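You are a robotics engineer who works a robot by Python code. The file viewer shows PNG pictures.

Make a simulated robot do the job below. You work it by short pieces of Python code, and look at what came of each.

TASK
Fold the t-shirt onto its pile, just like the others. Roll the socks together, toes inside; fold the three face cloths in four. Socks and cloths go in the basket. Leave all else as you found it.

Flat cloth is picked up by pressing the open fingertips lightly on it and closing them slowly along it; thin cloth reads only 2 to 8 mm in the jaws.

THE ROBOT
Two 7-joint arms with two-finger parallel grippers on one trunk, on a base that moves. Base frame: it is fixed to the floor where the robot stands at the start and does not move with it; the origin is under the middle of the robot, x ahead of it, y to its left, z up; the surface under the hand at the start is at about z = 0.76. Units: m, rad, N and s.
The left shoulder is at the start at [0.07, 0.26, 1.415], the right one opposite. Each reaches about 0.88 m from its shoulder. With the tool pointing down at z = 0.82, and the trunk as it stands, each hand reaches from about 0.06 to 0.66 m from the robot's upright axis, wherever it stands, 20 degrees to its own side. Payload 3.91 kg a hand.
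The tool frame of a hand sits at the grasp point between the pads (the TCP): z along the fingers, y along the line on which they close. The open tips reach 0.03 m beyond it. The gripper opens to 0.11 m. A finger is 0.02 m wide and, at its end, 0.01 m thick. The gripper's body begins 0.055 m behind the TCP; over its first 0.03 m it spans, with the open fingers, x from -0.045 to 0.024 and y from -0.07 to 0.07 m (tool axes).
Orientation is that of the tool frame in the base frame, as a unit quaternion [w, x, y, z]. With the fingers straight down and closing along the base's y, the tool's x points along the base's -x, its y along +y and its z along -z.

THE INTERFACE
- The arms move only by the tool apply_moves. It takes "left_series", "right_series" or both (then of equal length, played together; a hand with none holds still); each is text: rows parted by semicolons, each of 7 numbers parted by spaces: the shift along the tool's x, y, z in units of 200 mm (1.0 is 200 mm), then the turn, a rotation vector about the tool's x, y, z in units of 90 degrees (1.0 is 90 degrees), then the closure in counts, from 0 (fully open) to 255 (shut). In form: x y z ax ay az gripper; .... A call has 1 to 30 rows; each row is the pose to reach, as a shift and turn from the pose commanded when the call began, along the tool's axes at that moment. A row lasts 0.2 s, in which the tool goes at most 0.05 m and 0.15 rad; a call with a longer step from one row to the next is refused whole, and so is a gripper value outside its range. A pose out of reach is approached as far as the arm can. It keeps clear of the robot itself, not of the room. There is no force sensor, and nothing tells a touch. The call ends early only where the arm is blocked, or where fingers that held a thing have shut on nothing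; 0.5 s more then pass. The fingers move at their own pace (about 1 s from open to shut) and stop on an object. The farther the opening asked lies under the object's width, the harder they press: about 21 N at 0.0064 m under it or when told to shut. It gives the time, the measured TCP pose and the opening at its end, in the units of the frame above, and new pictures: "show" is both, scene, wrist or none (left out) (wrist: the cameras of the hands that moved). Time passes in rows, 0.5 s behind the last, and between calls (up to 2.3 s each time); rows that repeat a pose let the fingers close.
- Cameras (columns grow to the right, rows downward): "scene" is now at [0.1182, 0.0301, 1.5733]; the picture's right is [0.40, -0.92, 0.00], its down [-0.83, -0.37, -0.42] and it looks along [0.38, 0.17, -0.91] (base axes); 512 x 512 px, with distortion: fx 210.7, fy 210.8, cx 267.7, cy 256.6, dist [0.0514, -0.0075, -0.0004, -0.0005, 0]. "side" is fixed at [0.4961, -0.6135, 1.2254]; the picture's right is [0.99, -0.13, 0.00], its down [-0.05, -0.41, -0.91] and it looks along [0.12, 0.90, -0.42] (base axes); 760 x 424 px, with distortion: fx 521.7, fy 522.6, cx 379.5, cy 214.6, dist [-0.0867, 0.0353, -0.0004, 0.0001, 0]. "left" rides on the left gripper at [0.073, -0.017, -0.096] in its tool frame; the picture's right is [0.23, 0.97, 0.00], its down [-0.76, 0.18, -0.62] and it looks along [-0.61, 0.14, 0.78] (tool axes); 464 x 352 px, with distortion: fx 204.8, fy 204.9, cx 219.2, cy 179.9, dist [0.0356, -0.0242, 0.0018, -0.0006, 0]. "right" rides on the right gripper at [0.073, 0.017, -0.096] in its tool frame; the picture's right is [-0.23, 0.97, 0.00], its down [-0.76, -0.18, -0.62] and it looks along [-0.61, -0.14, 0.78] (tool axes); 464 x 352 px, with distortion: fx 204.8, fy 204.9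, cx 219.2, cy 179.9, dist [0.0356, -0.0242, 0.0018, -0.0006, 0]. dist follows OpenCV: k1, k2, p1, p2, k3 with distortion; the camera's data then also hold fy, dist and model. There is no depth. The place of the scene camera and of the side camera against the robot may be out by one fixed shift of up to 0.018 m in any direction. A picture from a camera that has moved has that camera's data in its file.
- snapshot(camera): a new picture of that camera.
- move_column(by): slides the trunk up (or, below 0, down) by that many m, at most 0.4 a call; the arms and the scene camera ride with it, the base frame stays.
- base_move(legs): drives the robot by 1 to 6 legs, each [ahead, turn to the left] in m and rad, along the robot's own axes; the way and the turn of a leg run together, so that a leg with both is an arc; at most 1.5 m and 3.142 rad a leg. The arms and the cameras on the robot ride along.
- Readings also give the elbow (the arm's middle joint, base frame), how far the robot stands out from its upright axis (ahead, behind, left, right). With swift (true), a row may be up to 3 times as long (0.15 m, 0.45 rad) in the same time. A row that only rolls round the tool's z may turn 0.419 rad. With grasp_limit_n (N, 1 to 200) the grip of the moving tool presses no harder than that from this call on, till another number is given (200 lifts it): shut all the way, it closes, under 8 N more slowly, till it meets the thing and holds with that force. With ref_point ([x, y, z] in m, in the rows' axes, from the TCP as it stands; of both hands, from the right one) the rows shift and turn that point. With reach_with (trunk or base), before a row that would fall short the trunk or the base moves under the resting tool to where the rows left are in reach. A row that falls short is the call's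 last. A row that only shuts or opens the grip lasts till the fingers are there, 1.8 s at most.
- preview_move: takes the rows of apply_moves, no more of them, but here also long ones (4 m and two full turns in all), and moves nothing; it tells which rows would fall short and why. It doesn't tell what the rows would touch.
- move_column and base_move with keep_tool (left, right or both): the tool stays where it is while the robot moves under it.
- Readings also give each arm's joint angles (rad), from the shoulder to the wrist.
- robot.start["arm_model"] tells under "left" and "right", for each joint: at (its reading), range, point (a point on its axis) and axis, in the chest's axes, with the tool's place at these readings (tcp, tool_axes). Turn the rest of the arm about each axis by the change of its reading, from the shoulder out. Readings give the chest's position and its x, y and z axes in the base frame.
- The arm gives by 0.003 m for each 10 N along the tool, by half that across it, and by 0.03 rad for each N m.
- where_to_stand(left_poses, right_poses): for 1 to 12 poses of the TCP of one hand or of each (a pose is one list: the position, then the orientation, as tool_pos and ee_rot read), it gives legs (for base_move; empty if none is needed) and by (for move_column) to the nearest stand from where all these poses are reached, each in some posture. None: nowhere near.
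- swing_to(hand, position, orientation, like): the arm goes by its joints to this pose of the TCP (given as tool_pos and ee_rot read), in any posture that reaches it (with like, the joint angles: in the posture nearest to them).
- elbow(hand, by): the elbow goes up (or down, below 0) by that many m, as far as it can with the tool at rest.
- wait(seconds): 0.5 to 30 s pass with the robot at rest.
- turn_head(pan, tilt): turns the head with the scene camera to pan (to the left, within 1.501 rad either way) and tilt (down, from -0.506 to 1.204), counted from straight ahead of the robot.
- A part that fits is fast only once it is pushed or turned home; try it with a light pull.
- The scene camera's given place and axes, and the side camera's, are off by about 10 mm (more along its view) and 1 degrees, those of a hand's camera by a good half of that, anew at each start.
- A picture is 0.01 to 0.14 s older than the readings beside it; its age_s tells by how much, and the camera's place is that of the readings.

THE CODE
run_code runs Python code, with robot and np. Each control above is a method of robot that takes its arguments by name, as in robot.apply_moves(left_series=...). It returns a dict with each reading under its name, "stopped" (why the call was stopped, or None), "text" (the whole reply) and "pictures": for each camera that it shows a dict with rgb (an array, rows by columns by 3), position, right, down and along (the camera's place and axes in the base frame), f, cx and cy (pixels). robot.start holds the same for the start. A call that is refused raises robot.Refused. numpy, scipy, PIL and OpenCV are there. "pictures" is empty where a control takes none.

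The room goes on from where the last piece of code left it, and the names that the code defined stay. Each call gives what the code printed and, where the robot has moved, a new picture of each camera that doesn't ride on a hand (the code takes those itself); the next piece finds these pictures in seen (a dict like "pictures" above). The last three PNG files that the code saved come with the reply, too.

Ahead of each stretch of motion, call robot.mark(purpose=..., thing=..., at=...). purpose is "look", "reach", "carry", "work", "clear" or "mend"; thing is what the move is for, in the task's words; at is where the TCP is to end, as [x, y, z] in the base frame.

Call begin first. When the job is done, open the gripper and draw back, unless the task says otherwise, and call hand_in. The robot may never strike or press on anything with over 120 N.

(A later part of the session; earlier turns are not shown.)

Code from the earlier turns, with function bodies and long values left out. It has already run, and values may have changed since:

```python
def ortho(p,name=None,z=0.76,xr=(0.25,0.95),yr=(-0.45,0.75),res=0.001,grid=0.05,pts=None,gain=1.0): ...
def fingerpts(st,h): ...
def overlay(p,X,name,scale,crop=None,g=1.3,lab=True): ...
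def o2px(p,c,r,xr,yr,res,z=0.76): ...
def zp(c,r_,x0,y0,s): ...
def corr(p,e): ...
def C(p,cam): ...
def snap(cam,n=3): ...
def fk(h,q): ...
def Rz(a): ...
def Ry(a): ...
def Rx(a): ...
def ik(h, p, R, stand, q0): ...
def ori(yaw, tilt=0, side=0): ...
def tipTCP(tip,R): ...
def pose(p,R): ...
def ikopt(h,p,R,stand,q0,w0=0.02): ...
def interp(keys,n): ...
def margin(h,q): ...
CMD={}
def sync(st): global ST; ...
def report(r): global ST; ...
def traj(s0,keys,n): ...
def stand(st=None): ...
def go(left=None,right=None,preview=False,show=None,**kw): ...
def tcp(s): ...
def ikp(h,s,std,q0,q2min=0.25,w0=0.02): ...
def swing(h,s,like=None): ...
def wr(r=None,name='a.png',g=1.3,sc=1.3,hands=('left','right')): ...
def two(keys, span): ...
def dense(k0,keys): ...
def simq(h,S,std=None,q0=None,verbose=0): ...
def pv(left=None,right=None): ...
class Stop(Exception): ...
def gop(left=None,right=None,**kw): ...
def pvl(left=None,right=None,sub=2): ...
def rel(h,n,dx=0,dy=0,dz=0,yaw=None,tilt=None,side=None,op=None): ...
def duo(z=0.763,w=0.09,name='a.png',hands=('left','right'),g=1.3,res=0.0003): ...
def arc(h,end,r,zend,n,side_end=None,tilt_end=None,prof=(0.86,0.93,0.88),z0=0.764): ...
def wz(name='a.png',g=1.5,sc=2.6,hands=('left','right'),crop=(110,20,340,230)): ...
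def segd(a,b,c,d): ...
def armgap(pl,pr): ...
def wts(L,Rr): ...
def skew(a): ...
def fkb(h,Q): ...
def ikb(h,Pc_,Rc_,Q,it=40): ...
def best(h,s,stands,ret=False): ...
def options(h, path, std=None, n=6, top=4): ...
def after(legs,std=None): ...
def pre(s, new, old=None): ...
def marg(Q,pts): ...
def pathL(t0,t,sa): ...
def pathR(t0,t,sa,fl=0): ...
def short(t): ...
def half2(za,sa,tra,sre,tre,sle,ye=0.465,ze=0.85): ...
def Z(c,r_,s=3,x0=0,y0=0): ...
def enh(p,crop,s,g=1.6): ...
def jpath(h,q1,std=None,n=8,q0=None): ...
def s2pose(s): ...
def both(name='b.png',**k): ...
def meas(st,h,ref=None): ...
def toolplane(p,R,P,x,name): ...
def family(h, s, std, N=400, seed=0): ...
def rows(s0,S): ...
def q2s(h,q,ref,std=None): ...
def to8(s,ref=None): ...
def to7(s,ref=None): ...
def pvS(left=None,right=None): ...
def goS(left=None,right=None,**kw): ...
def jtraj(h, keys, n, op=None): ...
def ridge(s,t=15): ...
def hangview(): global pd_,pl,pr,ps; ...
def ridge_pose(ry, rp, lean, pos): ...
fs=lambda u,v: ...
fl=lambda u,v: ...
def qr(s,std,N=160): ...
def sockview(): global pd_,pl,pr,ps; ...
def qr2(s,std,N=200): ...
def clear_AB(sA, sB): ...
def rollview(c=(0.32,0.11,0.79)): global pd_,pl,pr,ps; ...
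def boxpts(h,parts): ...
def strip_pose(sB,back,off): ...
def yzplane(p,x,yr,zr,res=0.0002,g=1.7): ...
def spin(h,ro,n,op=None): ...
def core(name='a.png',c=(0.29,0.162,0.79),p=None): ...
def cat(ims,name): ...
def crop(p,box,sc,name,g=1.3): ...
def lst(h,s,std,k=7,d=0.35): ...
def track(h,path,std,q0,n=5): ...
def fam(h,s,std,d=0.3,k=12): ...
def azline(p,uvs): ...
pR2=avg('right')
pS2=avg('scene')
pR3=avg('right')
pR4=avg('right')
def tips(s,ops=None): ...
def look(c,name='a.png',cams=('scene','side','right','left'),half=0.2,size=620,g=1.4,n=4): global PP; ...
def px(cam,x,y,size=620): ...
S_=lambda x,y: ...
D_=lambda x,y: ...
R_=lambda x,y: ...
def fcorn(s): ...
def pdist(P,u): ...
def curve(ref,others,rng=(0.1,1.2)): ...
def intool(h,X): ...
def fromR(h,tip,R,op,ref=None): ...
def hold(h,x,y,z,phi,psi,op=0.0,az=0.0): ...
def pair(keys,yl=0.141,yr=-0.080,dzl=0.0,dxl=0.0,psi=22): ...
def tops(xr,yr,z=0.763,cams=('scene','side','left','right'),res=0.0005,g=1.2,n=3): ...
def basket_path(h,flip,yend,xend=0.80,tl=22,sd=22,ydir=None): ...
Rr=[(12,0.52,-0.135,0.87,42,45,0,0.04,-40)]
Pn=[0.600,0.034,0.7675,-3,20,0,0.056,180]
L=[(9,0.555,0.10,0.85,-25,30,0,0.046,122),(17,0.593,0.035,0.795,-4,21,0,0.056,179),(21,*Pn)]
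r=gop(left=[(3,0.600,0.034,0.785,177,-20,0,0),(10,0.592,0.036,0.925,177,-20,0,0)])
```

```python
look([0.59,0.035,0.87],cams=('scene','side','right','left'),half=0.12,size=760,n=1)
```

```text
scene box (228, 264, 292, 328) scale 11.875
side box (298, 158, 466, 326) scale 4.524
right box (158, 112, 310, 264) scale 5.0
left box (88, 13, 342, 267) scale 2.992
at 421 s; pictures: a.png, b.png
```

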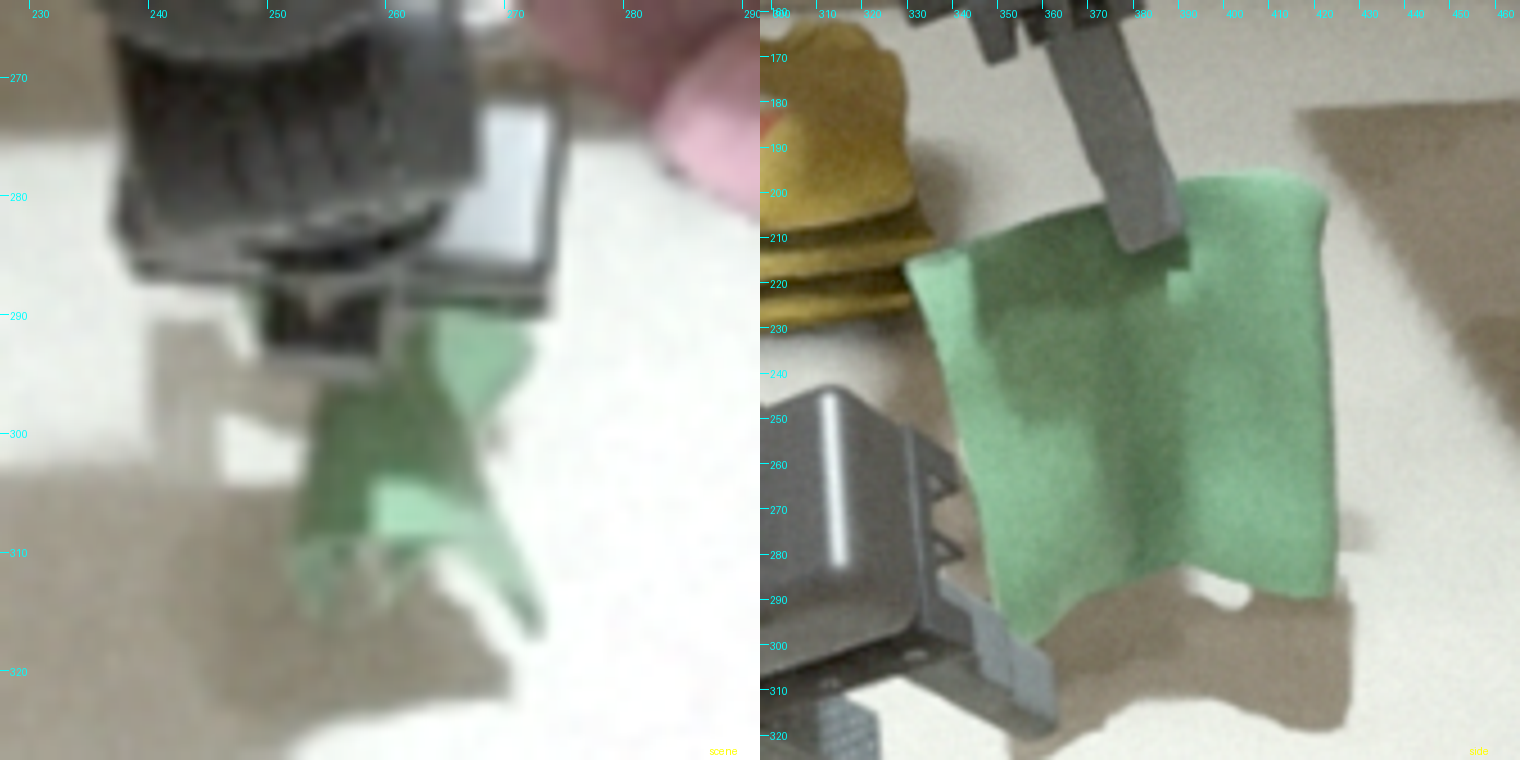

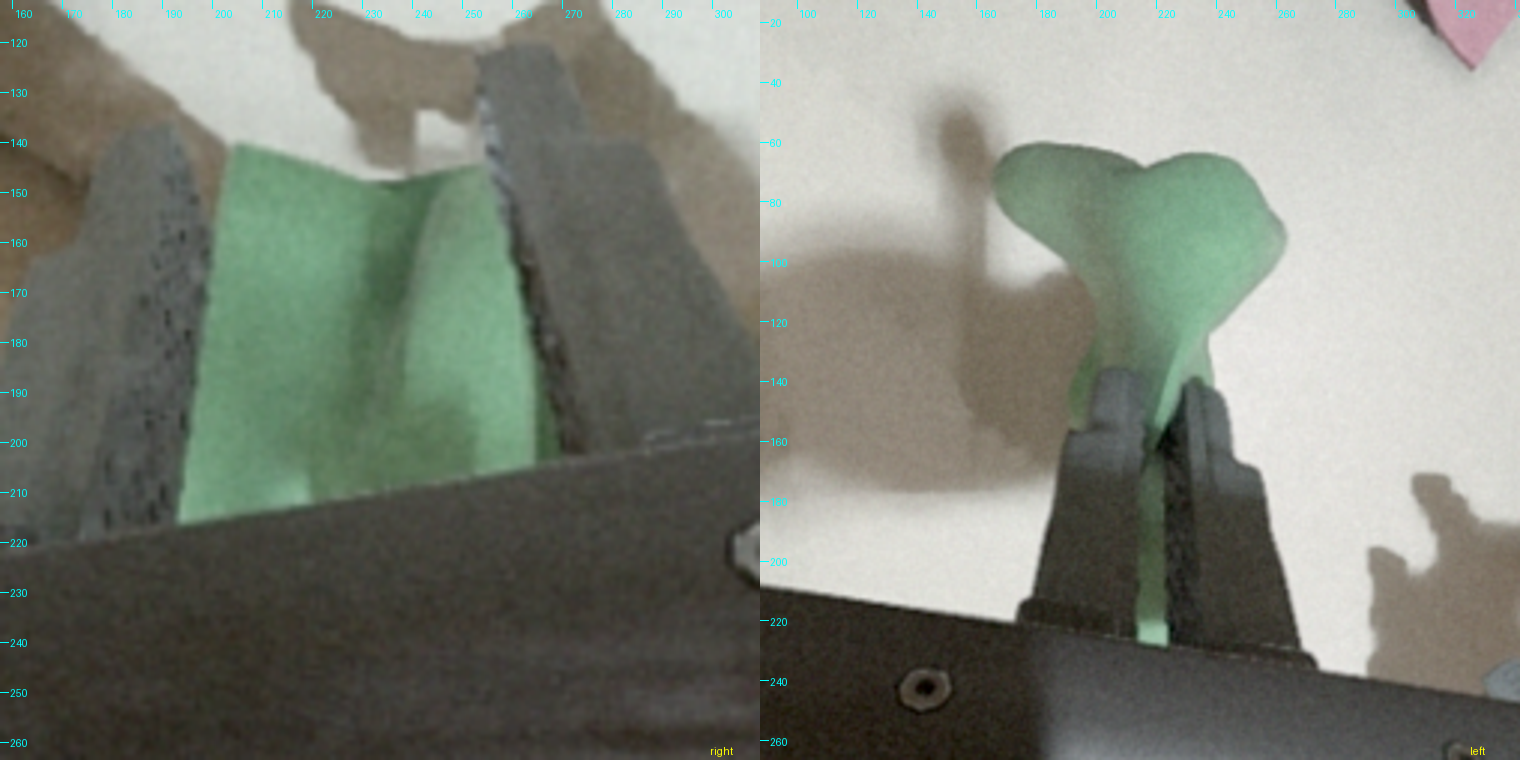

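```python
A=ortho(C(pR2,'right'),None,z=1.187,xr=(0.66,0.98),yr=(0.0,0.38),res=0.0006,grid=0.02,gain=1.3)
B=ortho(C(pS2,'scene'),None,z=1.187,xr=(0.66,0.98),yr=(-0.12,0.38),res=0.0006,grid=0.02,gain=1.3)
cat([A,B],'a.png')
A=ortho(C(pR3,'right'),None,z=1.115,xr=(0.68,0.98),yr=(0.04,0.38),res=0.0006,grid=0.02,gain=1.3)
B=ortho(C(pR2,'right'),None,z=1.115,xr=(0.68,0.98),yr=(0.04,0.38),res=0.0006,grid=0.02,gain=1.3)
cat([A,B],'b.png')
# floor height by matching the weave in two views
import cv2
for z in np.arange(1.104,1.128,0.002):
    a=ortho(C(pR3,'right'),None,z=z,xr=(0.735,0.775),yr=(0.24,0.305),res=0.0005,grid=10).astype(float).mean(2)[15:,:]
    b=ortho(C(pR4,'right'),None,z=z,xr=(0.735,0.775),yr=(0.24,0.305),res=0.0005,grid=10).astype(float).mean(2)[15:,:]
    a2=ortho(C(pR3,'right'),None,z=z,xr=(0.80,0.90),yr=(0.275,0.305),res=0.0005,grid=10).astype(float).mean(2)[15:,:]
    b2=ortho(C(pR2,'right'),None,z=z,xr=(0.80,0.90),yr=(0.275,0.305),res=0.0005,grid=10).astype(float).mean(2)[15:,:]
    hp=lambda i:cv2.GaussianBlur(i,(0,0),2)-cv2.GaussianBlur(i,(0,0),8)
    print(round(z,3),round(np.corrcoef(hp(a).ravel(),hp(b).ravel())[0,1],2),round(np.corrcoef(hp(a2).ravel(),hp(b2).ravel())[0,1],2))
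```

```text
1.104 0.3 0.48
1.106 0.33 0.61
1.108 0.38 0.72
1.11 0.41 0.79
1.112 0.45 0.81
1.114 0.47 0.8
1.116 0.46 0.74
1.118 0.44 0.66
1.12 0.4 0.54
1.122 0.38 0.4
1.124 0.34 0.25
1.126 0.26 0.1
at 421 s; pictures: a.png, b.png
```

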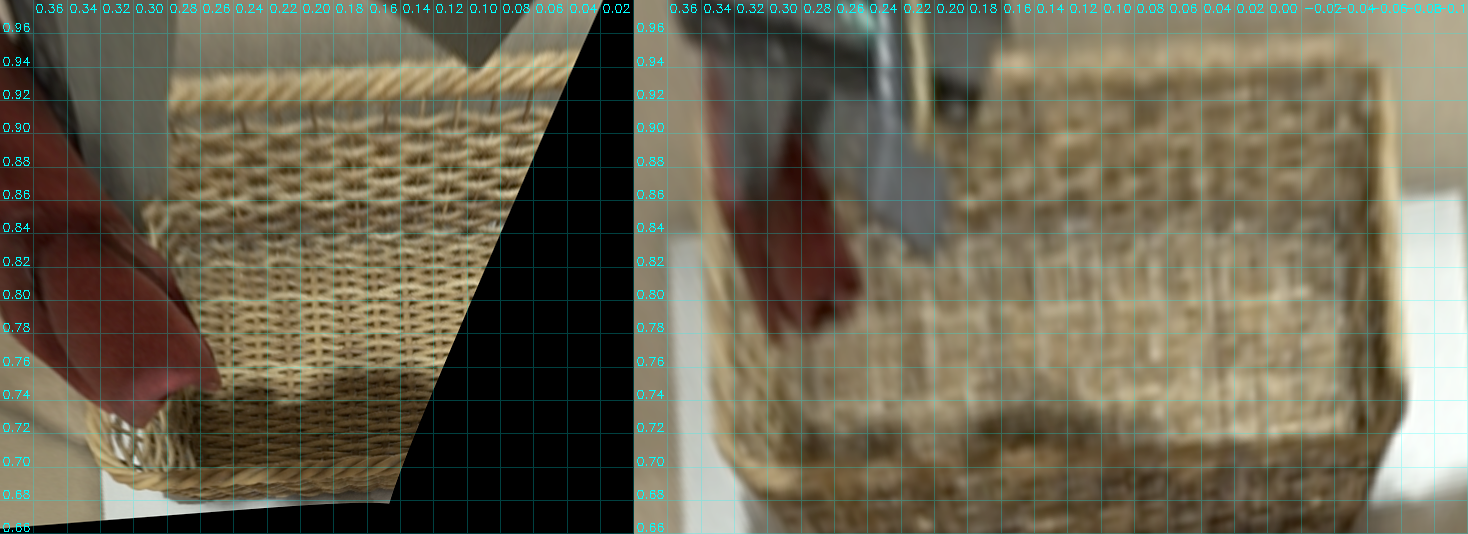

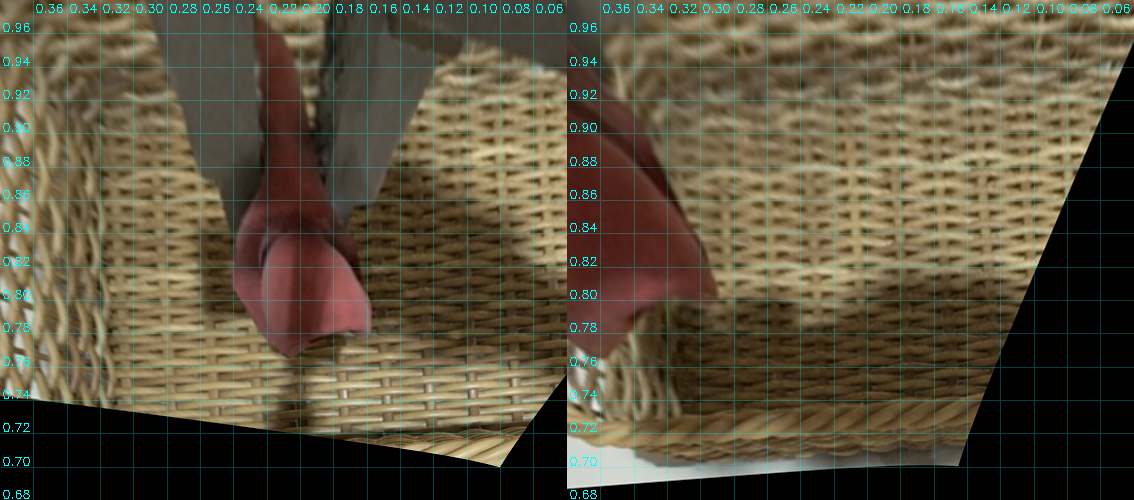

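```python
from scipy.spatial import cKDTree
def handpts(s,h):
    p,R=s2pose(np.array(s,float));sg=-1 if h=='left' else 1;g=np.linspace;o=s[6]/2
    P=[np.stack(np.meshgrid(g(-.045,.024,8),g(-.072,.072,19),g(-.115,-.055,7)),-1).reshape(-1,3),
       np.stack(np.meshgrid(g(.05,.095,6),g(sg*.017-.022,sg*.017+.022,6),g(-.12,-.075,6)),-1).reshape(-1,3),
       np.stack(np.meshgrid(g(-.045,.045,8),g(-.045,.045,8),g(-.24,-.115,10)),-1).reshape(-1,3),
       np.stack(np.meshgrid(g(-.012,.012,3),[-o-0.014,o+0.014],g(-.055,.03,10)),-1).reshape(-1,3)]
    return np.vstack(P)@R.T+p
def mkbasket():
    P=[]
    for t in np.linspace(0,1,16):
        a,b,z=0.10+0.015*t,0.187+0.015*t,1.113+0.074*t
        for u in np.linspace(-1,1,100): P+=[(a,b*u,z),(-a,b*u,z),(a*u,b,z),(a*u,-b,z)]
    P=np.array(P)@Rz(np.radians(3.4)).T+[0.818,0.129,0]
    Sh=[(0.672+(0.395-y)*0.0594+d,y,z) for y in np.linspace(-0.155,0.395,110) for d in np.linspace(0,0.28,30) for z in(1.095,1.10)]
    return cKDTree(np.vstack([P,Sh]))
BK=mkbasket()
def clearB(S,h): return np.array([BK.query(handpts(s,h))[0].min()-0.007 for s in S])
K1=[(8,0.585,0.06,1.15,177,-22,28,0),(14,0.605,0.075,1.335,180,-24,40,0),(20,0.785,0.085,1.335,183,-22,42,0),(24,0.81,0.075,1.25,183,-19,42,0)]
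K2=[(4,0.808,0.125,1.203,183,-19,36,0),(8,0.806,0.18,1.162,183,-19,24,0),(11,0.805,0.205,1.143,183,-19,15,0)]
S1=traj(CMD['left'],K1,24);S2=traj(S1[-1],K2,11)
Q=simq('left',np.vstack([S1,S2]),verbose=3)
print(np.round(clearB(S1,'left'),3),np.round(clearB(S2,'left'),3))
print(pv(left=K1))
print(pvl(left=[(k[0]/2,*k[1:]) for k in K1]+[(12+k[0]/2,*k[1:]) for k in K2],sub=1))
```

```text
l 3 [ 1.5   0.21 -1.89  1.68 -0.99 -0.41 -0.31] 0.0 elb [0.46 0.32 1.34] wr [0.51 0.08 1.19]
l 6 [ 1.61  0.42 -1.76  1.87 -0.92 -0.26 -0.38] 0.0 elb [0.44 0.39 1.39] wr [0.52 0.14 1.28]
l 9 [ 1.72  0.56 -1.65  1.94 -0.9  -0.06 -0.39] 0.0 elb [0.41 0.44 1.43] wr [0.52 0.18 1.36]
l 12 [ 1.87  0.62 -1.54  1.89 -0.93  0.16 -0.36] 0.0 elb [0.39 0.46 1.48] wr [0.53 0.21 1.46]
l 15 [ 1.9   0.61 -1.52  1.76 -0.92  0.25 -0.41] 0.0 elb [0.39 0.45 1.49] wr [0.55 0.22 1.49]
l 18 [ 1.89  0.41 -1.63  1.2  -0.91  0.47 -0.67] 0.0 elb [0.42 0.39 1.49] wr [0.66 0.23 1.49]
l 21 [ 1.88  0.18 -1.81  0.68 -0.88  0.76 -0.82] 0.0 elb [0.45 0.3  1.49] wr [0.73 0.23 1.48]
l 24 [ 1.76  0.09 -1.9   0.52 -0.79  0.84 -0.83] 0.0 elb [0.46 0.27 1.44] wr [0.75 0.22 1.4 ]
l 27 [ 1.74  0.15 -1.91  0.59 -0.81  0.76 -0.87] 0.0 elb [0.46 0.29 1.43] wr [0.75 0.24 1.38]
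l 30 [ 1.73  0.19 -1.96  0.64 -0.84  0.67 -0.9 ] 0.0 elb [0.46 0.31 1.43] wr [0.74 0.26 1.36]
l 33 [ 1.73  0.18 -2.03  0.66 -0.89  0.57 -0.9 ] 0.0 elb [0.46 0.31 1.43] wr [0.73 0.26 1.35]
l 35 [ 1.74  0.16 -2.08  0.66 -0.92  0.51 -0.89] 0.0 elb [0.46 0.3  1.43] wr [0.73 0.26 1.34]
[0.043 0.037 0.038 0.051 0.052 0.049 0.06  0.079 0.099 0.102 0.118 0.139 0.156 0.161 0.153 0.141 0.129 0.129 0.138 0.142 0.133 0.111 0.089 0.078] [0.073 0.066 0.059 0.053 0.05  0.046 0.043 0.041 0.033 0.028 0.026]
every row is in reach
every row is in reach
at 421 s; pictures: scene, side
```

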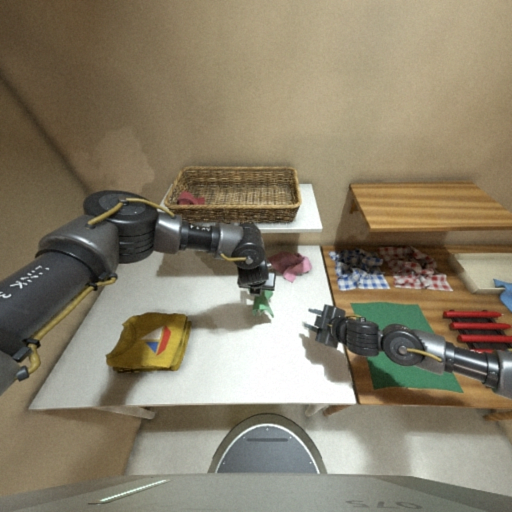

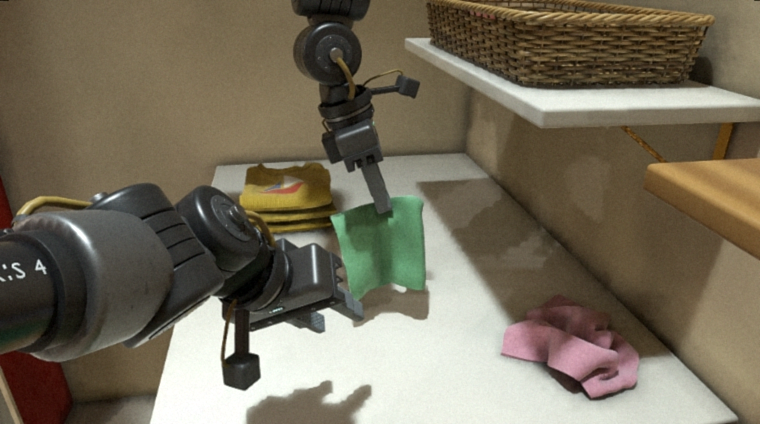

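```python
robot.mark(purpose='carry',thing='green face cloth (folded in four, to the basket)',at=tcp(S2[-1]))
r=gop(left=K1);print(r['left_opening'])
```

```text
t 426.4 stopped: None base [0.0355, -0.0188, 0.061] chest z 1.3796
  left tip [  0.8095   0.0755   1.2492 182.831  -19.2739  41.8379   0.0068] err mm [-0.5  0.5 -0.8] q [ 1.76  0.09 -1.9   0.54 -0.79  0.82 -0.83] elb [0.462, 0.272, 1.442]
  right tip [  0.5196  -0.1348   0.8705  41.815   45.0462   0.       0.039  -40.02  ] err mm [-0.4  0.2  0.5] q [ 0.55  0.77 -1.37  1.9  -0.11 -0.66  0.31] elb [0.293, -0.509, 1.134]
0.0068
at 427 s; pictures: scene, side
```

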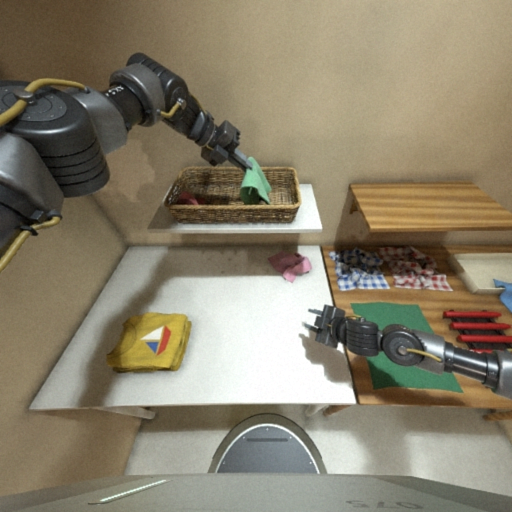

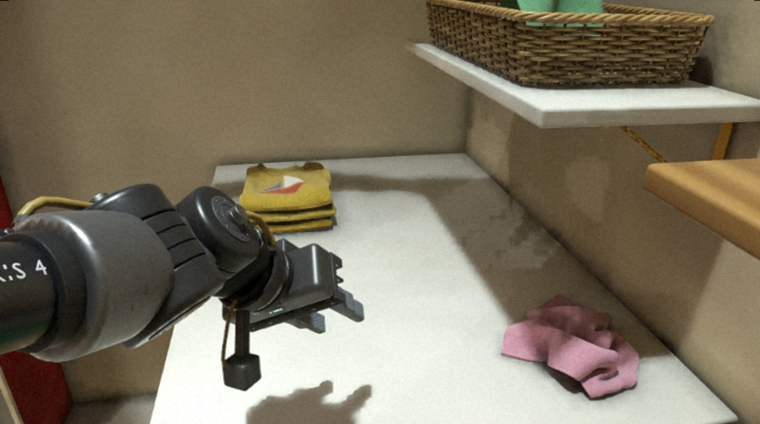

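```python
look([0.81,0.07,1.18],cams=('scene','left'),half=0.16,size=760,n=2)
```

```text
scene box (204, 141, 300, 237) scale 7.917
left box (-1, -39, 343, 305) scale 2.209
at 428 s; pictures: a.png
```

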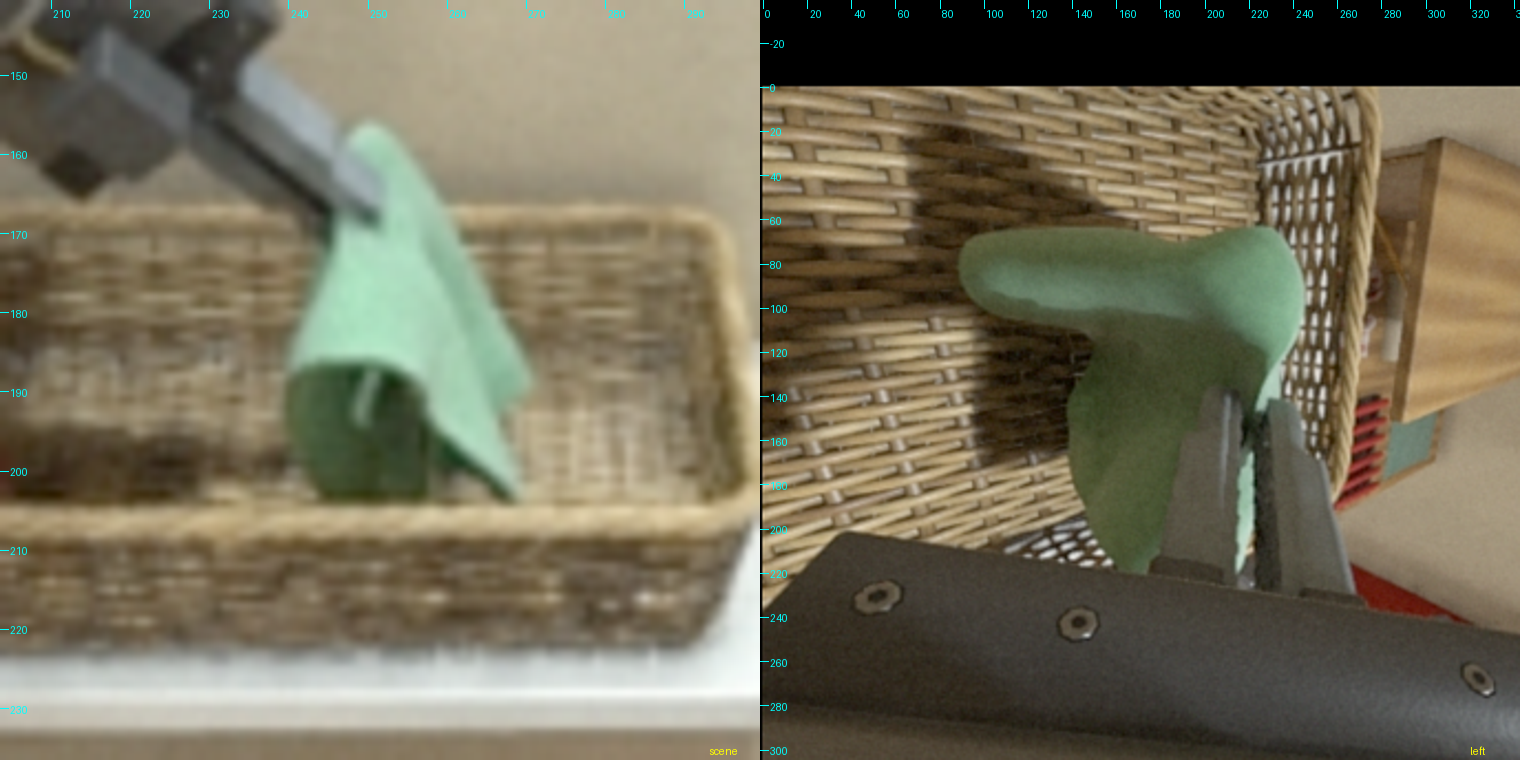

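```python
K2=[(2,0.81,0.074,1.230,183,-19,42,0),(6,0.808,0.128,1.200,183,-19,37,0),(10,0.806,0.182,1.163,183,-19,26,0),(13,0.805,0.207,1.143,183,-19,17,0)]
print(np.round(clearB(traj(CMD['left'],K2,13),'left'),3))
r=gop(left=K2);print(r['left_opening'])
look([0.81,0.16,1.13],cams=('scene','left'),half=0.13,size=760,n=2)
```

```text
[0.071 0.064 0.06  0.057 0.055 0.052 0.05  0.047 0.044 0.036 0.029 0.023 0.02 ]
t 430.5 stopped: None base [0.0355, -0.0188, 0.061] chest z 1.3796
  left tip [  0.8053   0.2066   1.1433 183.0905 -18.9841  16.9578   0.0064] err mm [ 0.3 -0.4  0.3] q [ 1.73  0.18 -2.07  0.67 -0.9   0.53 -0.9 ] elb [0.46, 0.307, 1.425]
  right tip [  0.5197  -0.1352   0.8703  41.815   45.0462   0.       0.039  -40.02  ] err mm [-0.3 -0.2  0.3] q [ 0.55  0.77 -1.37  1.9  -0.11 -0.66  0.31] elb [0.293, -0.509, 1.134]
0.0064
scene box (191, 165, 263, 237) scale 10.556
left box (109, -13, 425, 303) scale 2.405
at 430 s; pictures: scene, side, a.png
```

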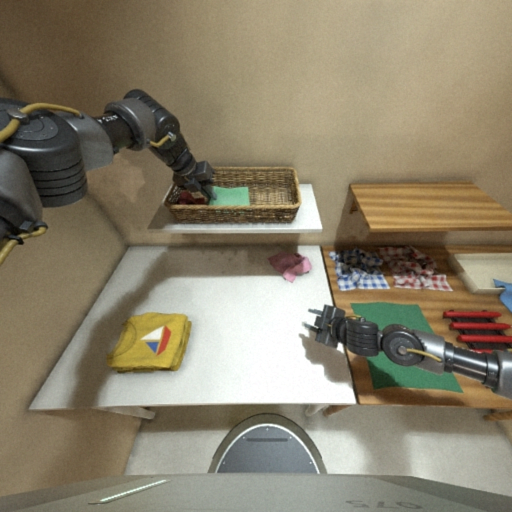

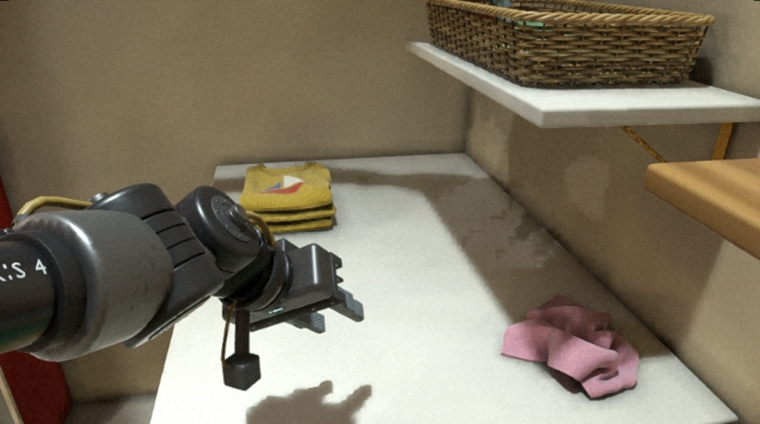

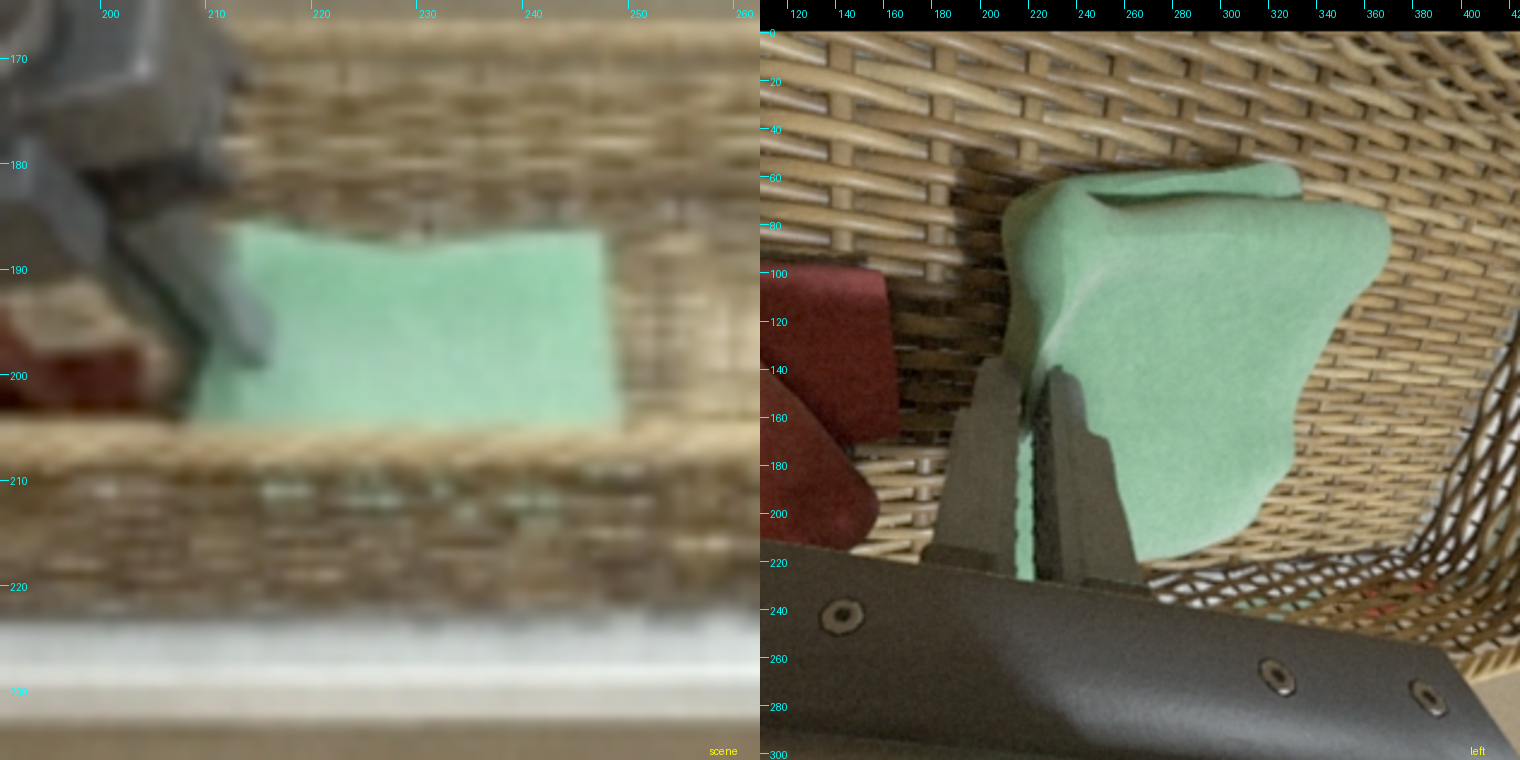

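```python
robot.mark(purpose='clear',thing='green face cloth in the basket',at=tcp([0.78,0.19,1.25,183,-22,26,0.035]))
K3=[(3,0.805,0.210,1.145,183,-19,17,0.024),(6,0.803,0.222,1.165,183,-19,17,0.030),(11,0.785,0.20,1.245,183,-22,24,0.035)]
print(np.round(clearB(traj(CMD['left'],K3,11),'left'),3))
r=gop(left=K3)
pl=snap('left',4);ps=snap('scene',4)
cat([ortho(pl,None,z=1.125,xr=(0.69,0.95),yr=(0.03,0.35),res=0.0004,grid=0.02,gain=1.3),ortho(ps,None,z=1.125,xr=(0.69,0.95),yr=(0.03,0.35),res=0.0004,grid=0.02,gain=1.3)],'a.png')
crop(pl,(60,0,400,240),4,'b.png',1.4)
```

```text
[0.02  0.019 0.018 0.016 0.013 0.018 0.029 0.045 0.061 0.076 0.083]
t 433.2 stopped: None base [0.0355, -0.0188, 0.061] chest z 1.3796
  left tip [  0.7848   0.1997   1.2453 183.323  -22.057   24.0463   0.0344] err mm [-0.2 -0.3  0.3] q [ 1.88  0.34 -1.92  0.92 -0.96  0.5  -0.86] elb [0.434, 0.363, 1.481]
  right tip [  0.5196  -0.135    0.8704  41.815   45.0462   0.       0.039  -40.02  ] err mm [-0.4 -0.   0.4] q [ 0.55  0.77 -1.37  1.9  -0.11 -0.66  0.31] elb [0.293, -0.509, 1.134]
at 433 s; pictures: scene, side, a.png, b.png
```

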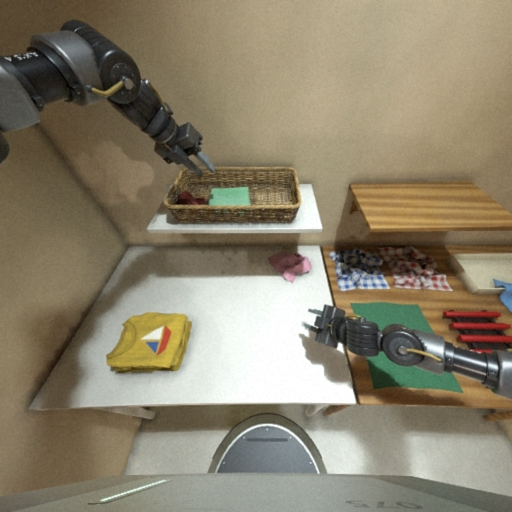

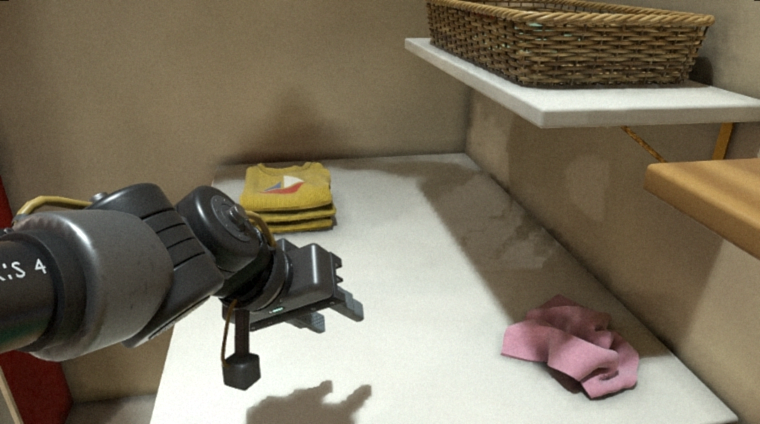

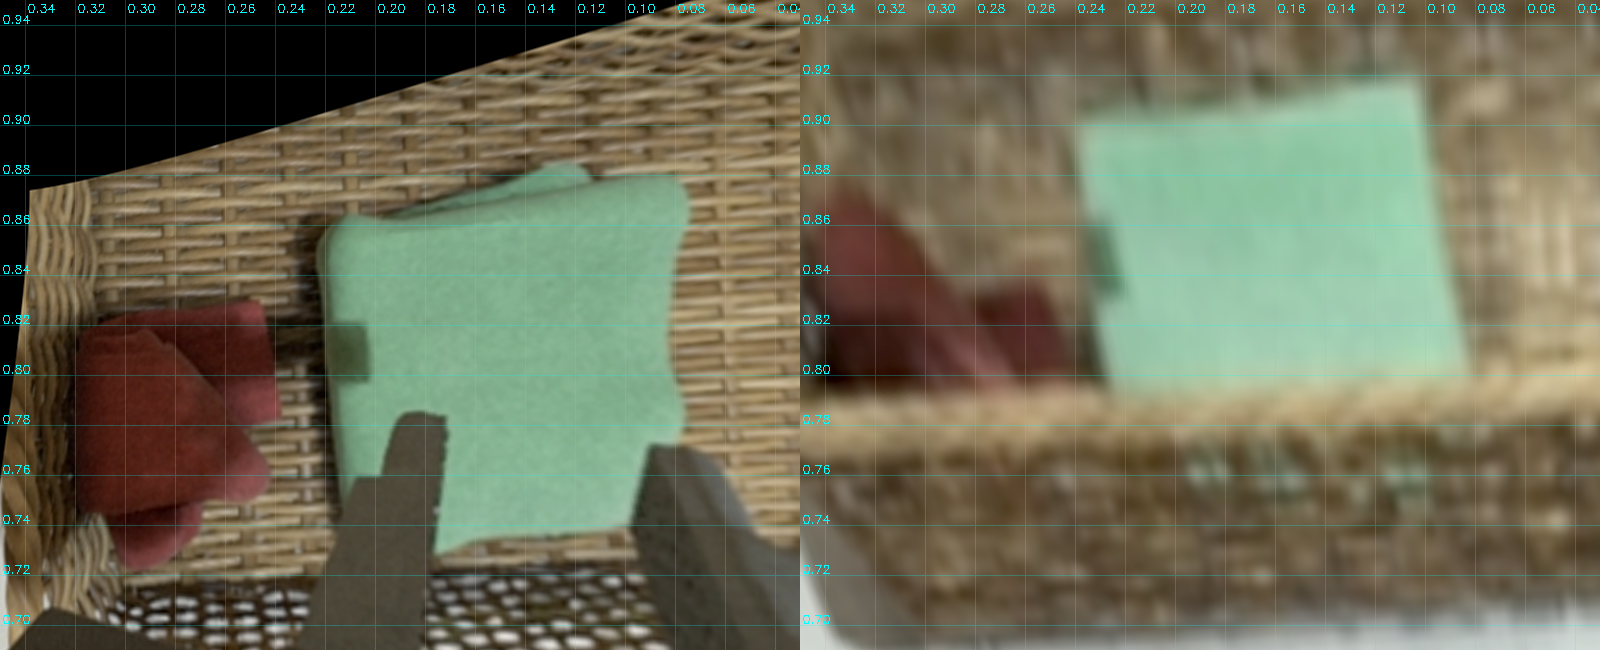

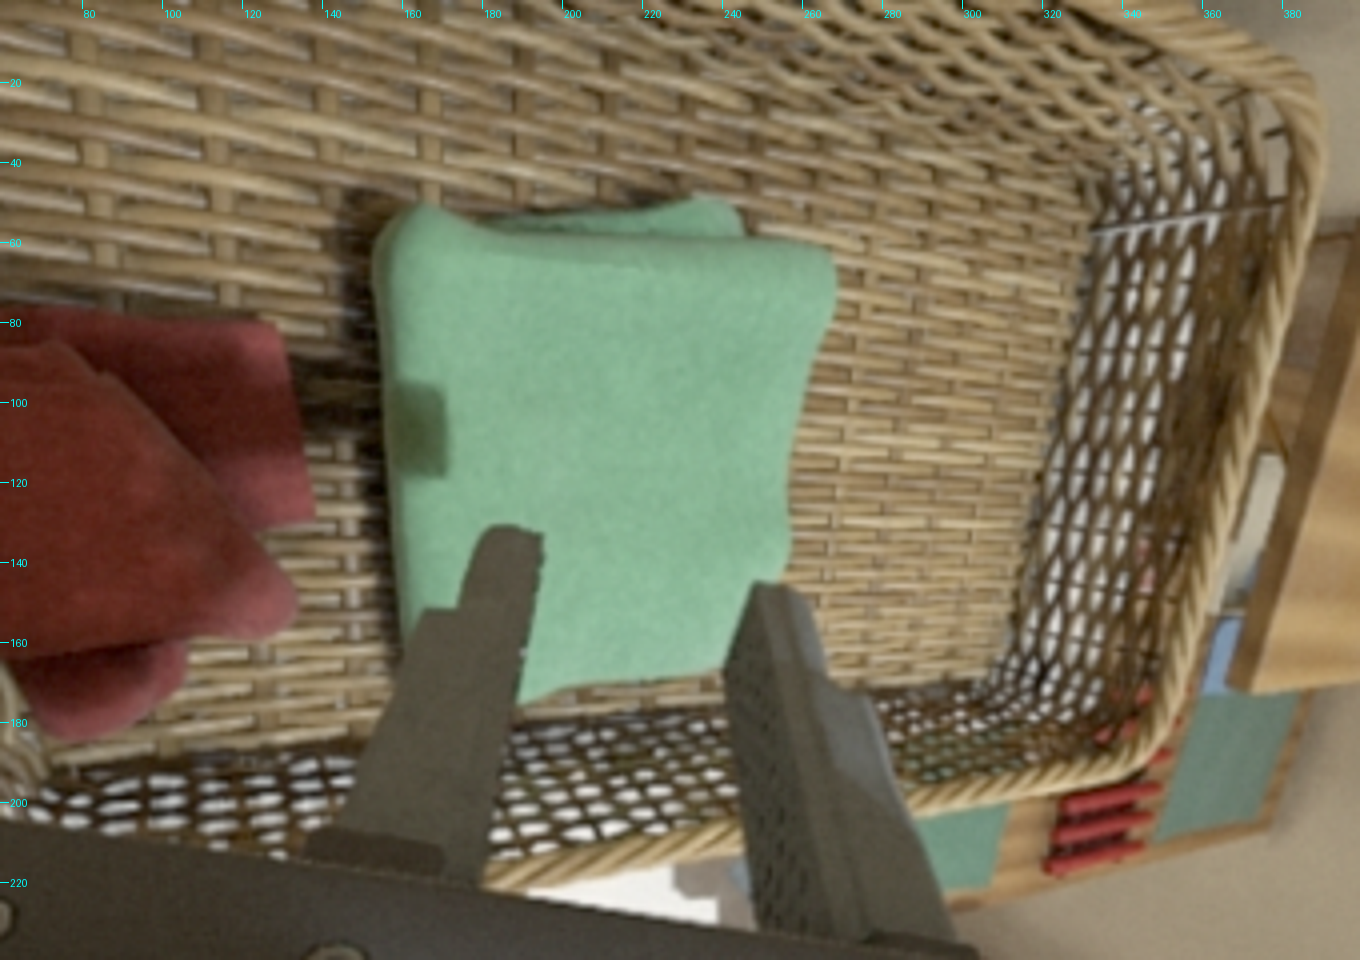

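```python
CMD['left']=to8(CMD['left'],np.array([0,0,0,-45,30,0,0,130.]));print(CMD['left'])
readyL=[0.50,0.13,0.97,-62,62,0,0.024,0]
o=lst('left',readyL,stand())
qM=[1.75,0.80,-1.72,1.95,-0.75,-0.05,-0.05];qE=[0.85,0.85,-1.6,2.0,-0.05,-0.2,0.8]
SL=jtraj('left',[(9,qM),(20,qE)],20,0.024)
for s in SL[1::2]: print(np.round(s,3))
print(rows(CMD['left'],SL)[1],np.round(clearB(SL,'left'),3))
```

```text
[  0.785    0.2      1.245  -46.9234  32.1105   0.       0.035  134.8085]
   0.62 [ 0.22  0.66 -0.49  1.9  -0.84 -0.15  0.67] elb [0.17 0.47 1.09] wr [0.41 0.3  1.07]
   0.6 [ 0.39  0.82 -0.85  1.91 -0.55 -0.1   0.76] elb [0.2  0.51 1.13] wr [0.41 0.3  1.07]
   0.59 [ 0.63  0.9  -1.25  1.92 -0.28 -0.07  0.85] elb [0.23 0.53 1.18] wr [0.41 0.3  1.07]
   0.59 [ 1.04  0.9  -1.9   1.93  0.09 -0.06  0.98] elb [0.29 0.53 1.24] wr [0.41 0.3  1.07]
   0.21 [ 0.13  0.38 -0.06  1.86 -1.26 -0.28  0.55] elb [0.16 0.39 1.03] wr [0.41 0.3  1.07]
   0.13 [ 1.34  0.76 -2.44  1.92  0.46 -0.09  1.1 ] elb [0.35 0.51 1.29] wr [0.41 0.3  1.07]
[  0.758   0.199   1.227 -47.886  31.53    0.      0.034 131.435]
[  0.712   0.191   1.207 -49.337  32.802   0.      0.033 126.246]
[  0.66    0.177   1.198 -50.642  36.664   0.      0.032 119.254]
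[  0.622   0.163   1.199 -51.535  41.798   0.      0.031 110.052]
[  0.618   0.15    1.196 -52.33   46.372   0.      0.03   97.939]
[  0.607   0.129   1.162 -56.345  50.997   0.      0.028  78.471]
[  0.583   0.108   1.11  -60.256  55.859   0.      0.027  55.67 ]
[  0.55    0.093   1.057 -61.928  60.093   0.      0.026  33.919]
[  0.517   0.086   1.014 -61.689  62.761   0.      0.025  16.807]
[  0.496   0.083   0.99  -61.132  63.845   0.      0.024   7.64 ]
[np.float64(0.03325104137734663), 0.19026650977899182] [ 0.07   0.05   0.025 -0.002 -0.003  0.022  0.046  0.064  0.069  0.065  0.062  0.06   0.071  0.075  0.087  0.094  0.112  0.133  0.144  0.152]
at 433 s; pictures: none, as the robot has not moved
```

```python
L=[(6,0.655,0.19,1.245,-52,40,0,0.032,115),(12,0.585,0.17,1.16,-58,52,0,0.028,78),(22,0.51,0.15,1.0,-64,62,0,0.024,12)]
Rr=[(4,0.53,-0.135,0.87,38,45,0,0.042,-37),(22,0.665,-0.105,0.835,5,36,0,0.05,0)]
S=go(L,Rr,preview=True);Q=simq('left',S['left'],verbose=4);Q=simq('right',S['right'],verbose=11)
print(np.round(clearB(S['left'],'left'),3))
```

```text
left max step [0.026 0.14 ]
right max step [0.011 0.083]
every row is in reach
l 4 [ 1.85  0.64 -1.7   1.51 -0.96  0.23 -0.53] 0.0 elb [0.39 0.46 1.46] wr [0.61 0.3  1.42]
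l 8 [ 1.74  0.84 -1.59  1.86 -0.87  0.09 -0.15] 0.0 elb [0.34 0.52 1.42] wr [0.54 0.31 1.39]
l 12 [ 1.47  0.96 -1.57  2.02 -0.62 -0.04  0.13] 0.0 elb [0.31 0.55 1.36] wr [0.49 0.32 1.3 ]
l 16 [ 1.21  1.   -1.58  2.04 -0.38 -0.07  0.42] 0.0 elb [0.28 0.56 1.3 ] wr [0.46 0.32 1.2 ]
l 20 [ 0.98  0.99 -1.59  1.97 -0.19 -0.01  0.69] 0.0 elb [0.26 0.55 1.25] wr [0.43 0.32 1.12]
l 22 [ 0.93  0.98 -1.59  1.94 -0.16  0.01  0.76] 0.0 elb [0.26 0.55 1.24] wr [0.42 0.32 1.1 ]
r 11 [ 0.53  0.59 -1.22  1.75 -0.15 -0.89  0.73] 0.0 elb [ 0.31 -0.45  1.1 ] wr [ 0.45 -0.19  1.02]
r 22 [ 0.53  0.27 -0.94  1.35 -0.18 -1.05  1.1 ] 0.0 elb [ 0.33 -0.34  1.07] wr [ 0.54 -0.12  1.01]
[0.07  0.052 0.036 0.033 0.04  0.049 0.056 0.063 0.074 0.074 0.074 0.074 0.084 0.096 0.098 0.105 0.106 0.109 0.117 0.126 0.13  0.131]
at 433 s; pictures: scene, side
```

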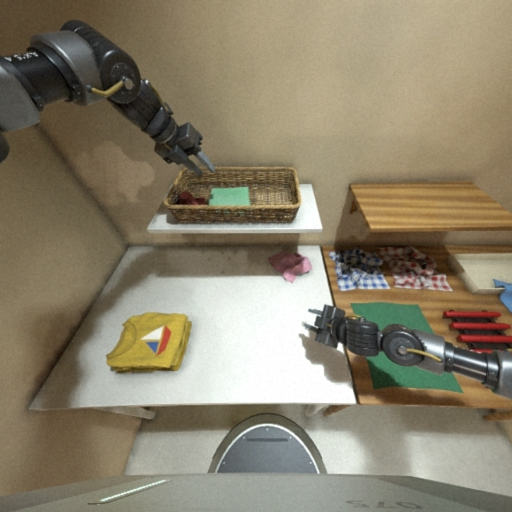

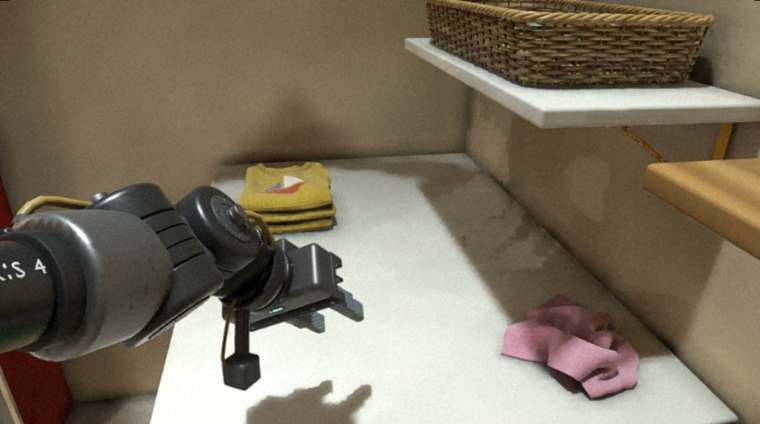

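```python
robot.mark(purpose='reach',thing='pink face cloth (near corner)',at=tcp([0.745,-0.085,0.767,0,30,0,0.04]))
r=gop(L,Rr)
look([0.78,-0.08,0.77],cams=('side','right'),half=0.10,size=760,n=4)
cat([ortho(PP['right'],None,z=0.765,xr=(0.70,0.86),yr=(-0.17,0.0),res=0.00025,grid=0.02,gain=1.2),ortho(PP['side'],None,z=0.765,xr=(0.70,0.86),yr=(-0.17,0.0),res=0.00025,grid=0.02,gain=1.2)],'b.png')
```

```text
t 438.3 stopped: None base [0.0355, -0.0188, 0.061] chest z 1.3804
  left tip [  0.5096   0.1505   0.9996 -64.2001  61.9835   0.       0.0254  11.8665] err mm [-0.4  0.5 -0.4] q [ 0.95  0.98 -1.62  1.94 -0.14  0.02  0.76] elb [0.262, 0.551, 1.241]
  right tip [ 0.6646 -0.1049  0.835   4.8228 35.9176  0.      0.0481 -0.3604] err mm [-0.4  0.1  0. ] q [ 0.52  0.26 -0.93  1.35 -0.17 -1.06  1.07] elb [0.326, -0.338, 1.068]
side box (457, 264, 605, 412) scale 5.135
right box (168, 58, 320, 210) scale 5.0
at 438 s; pictures: scene, side, a.png, b.png
```

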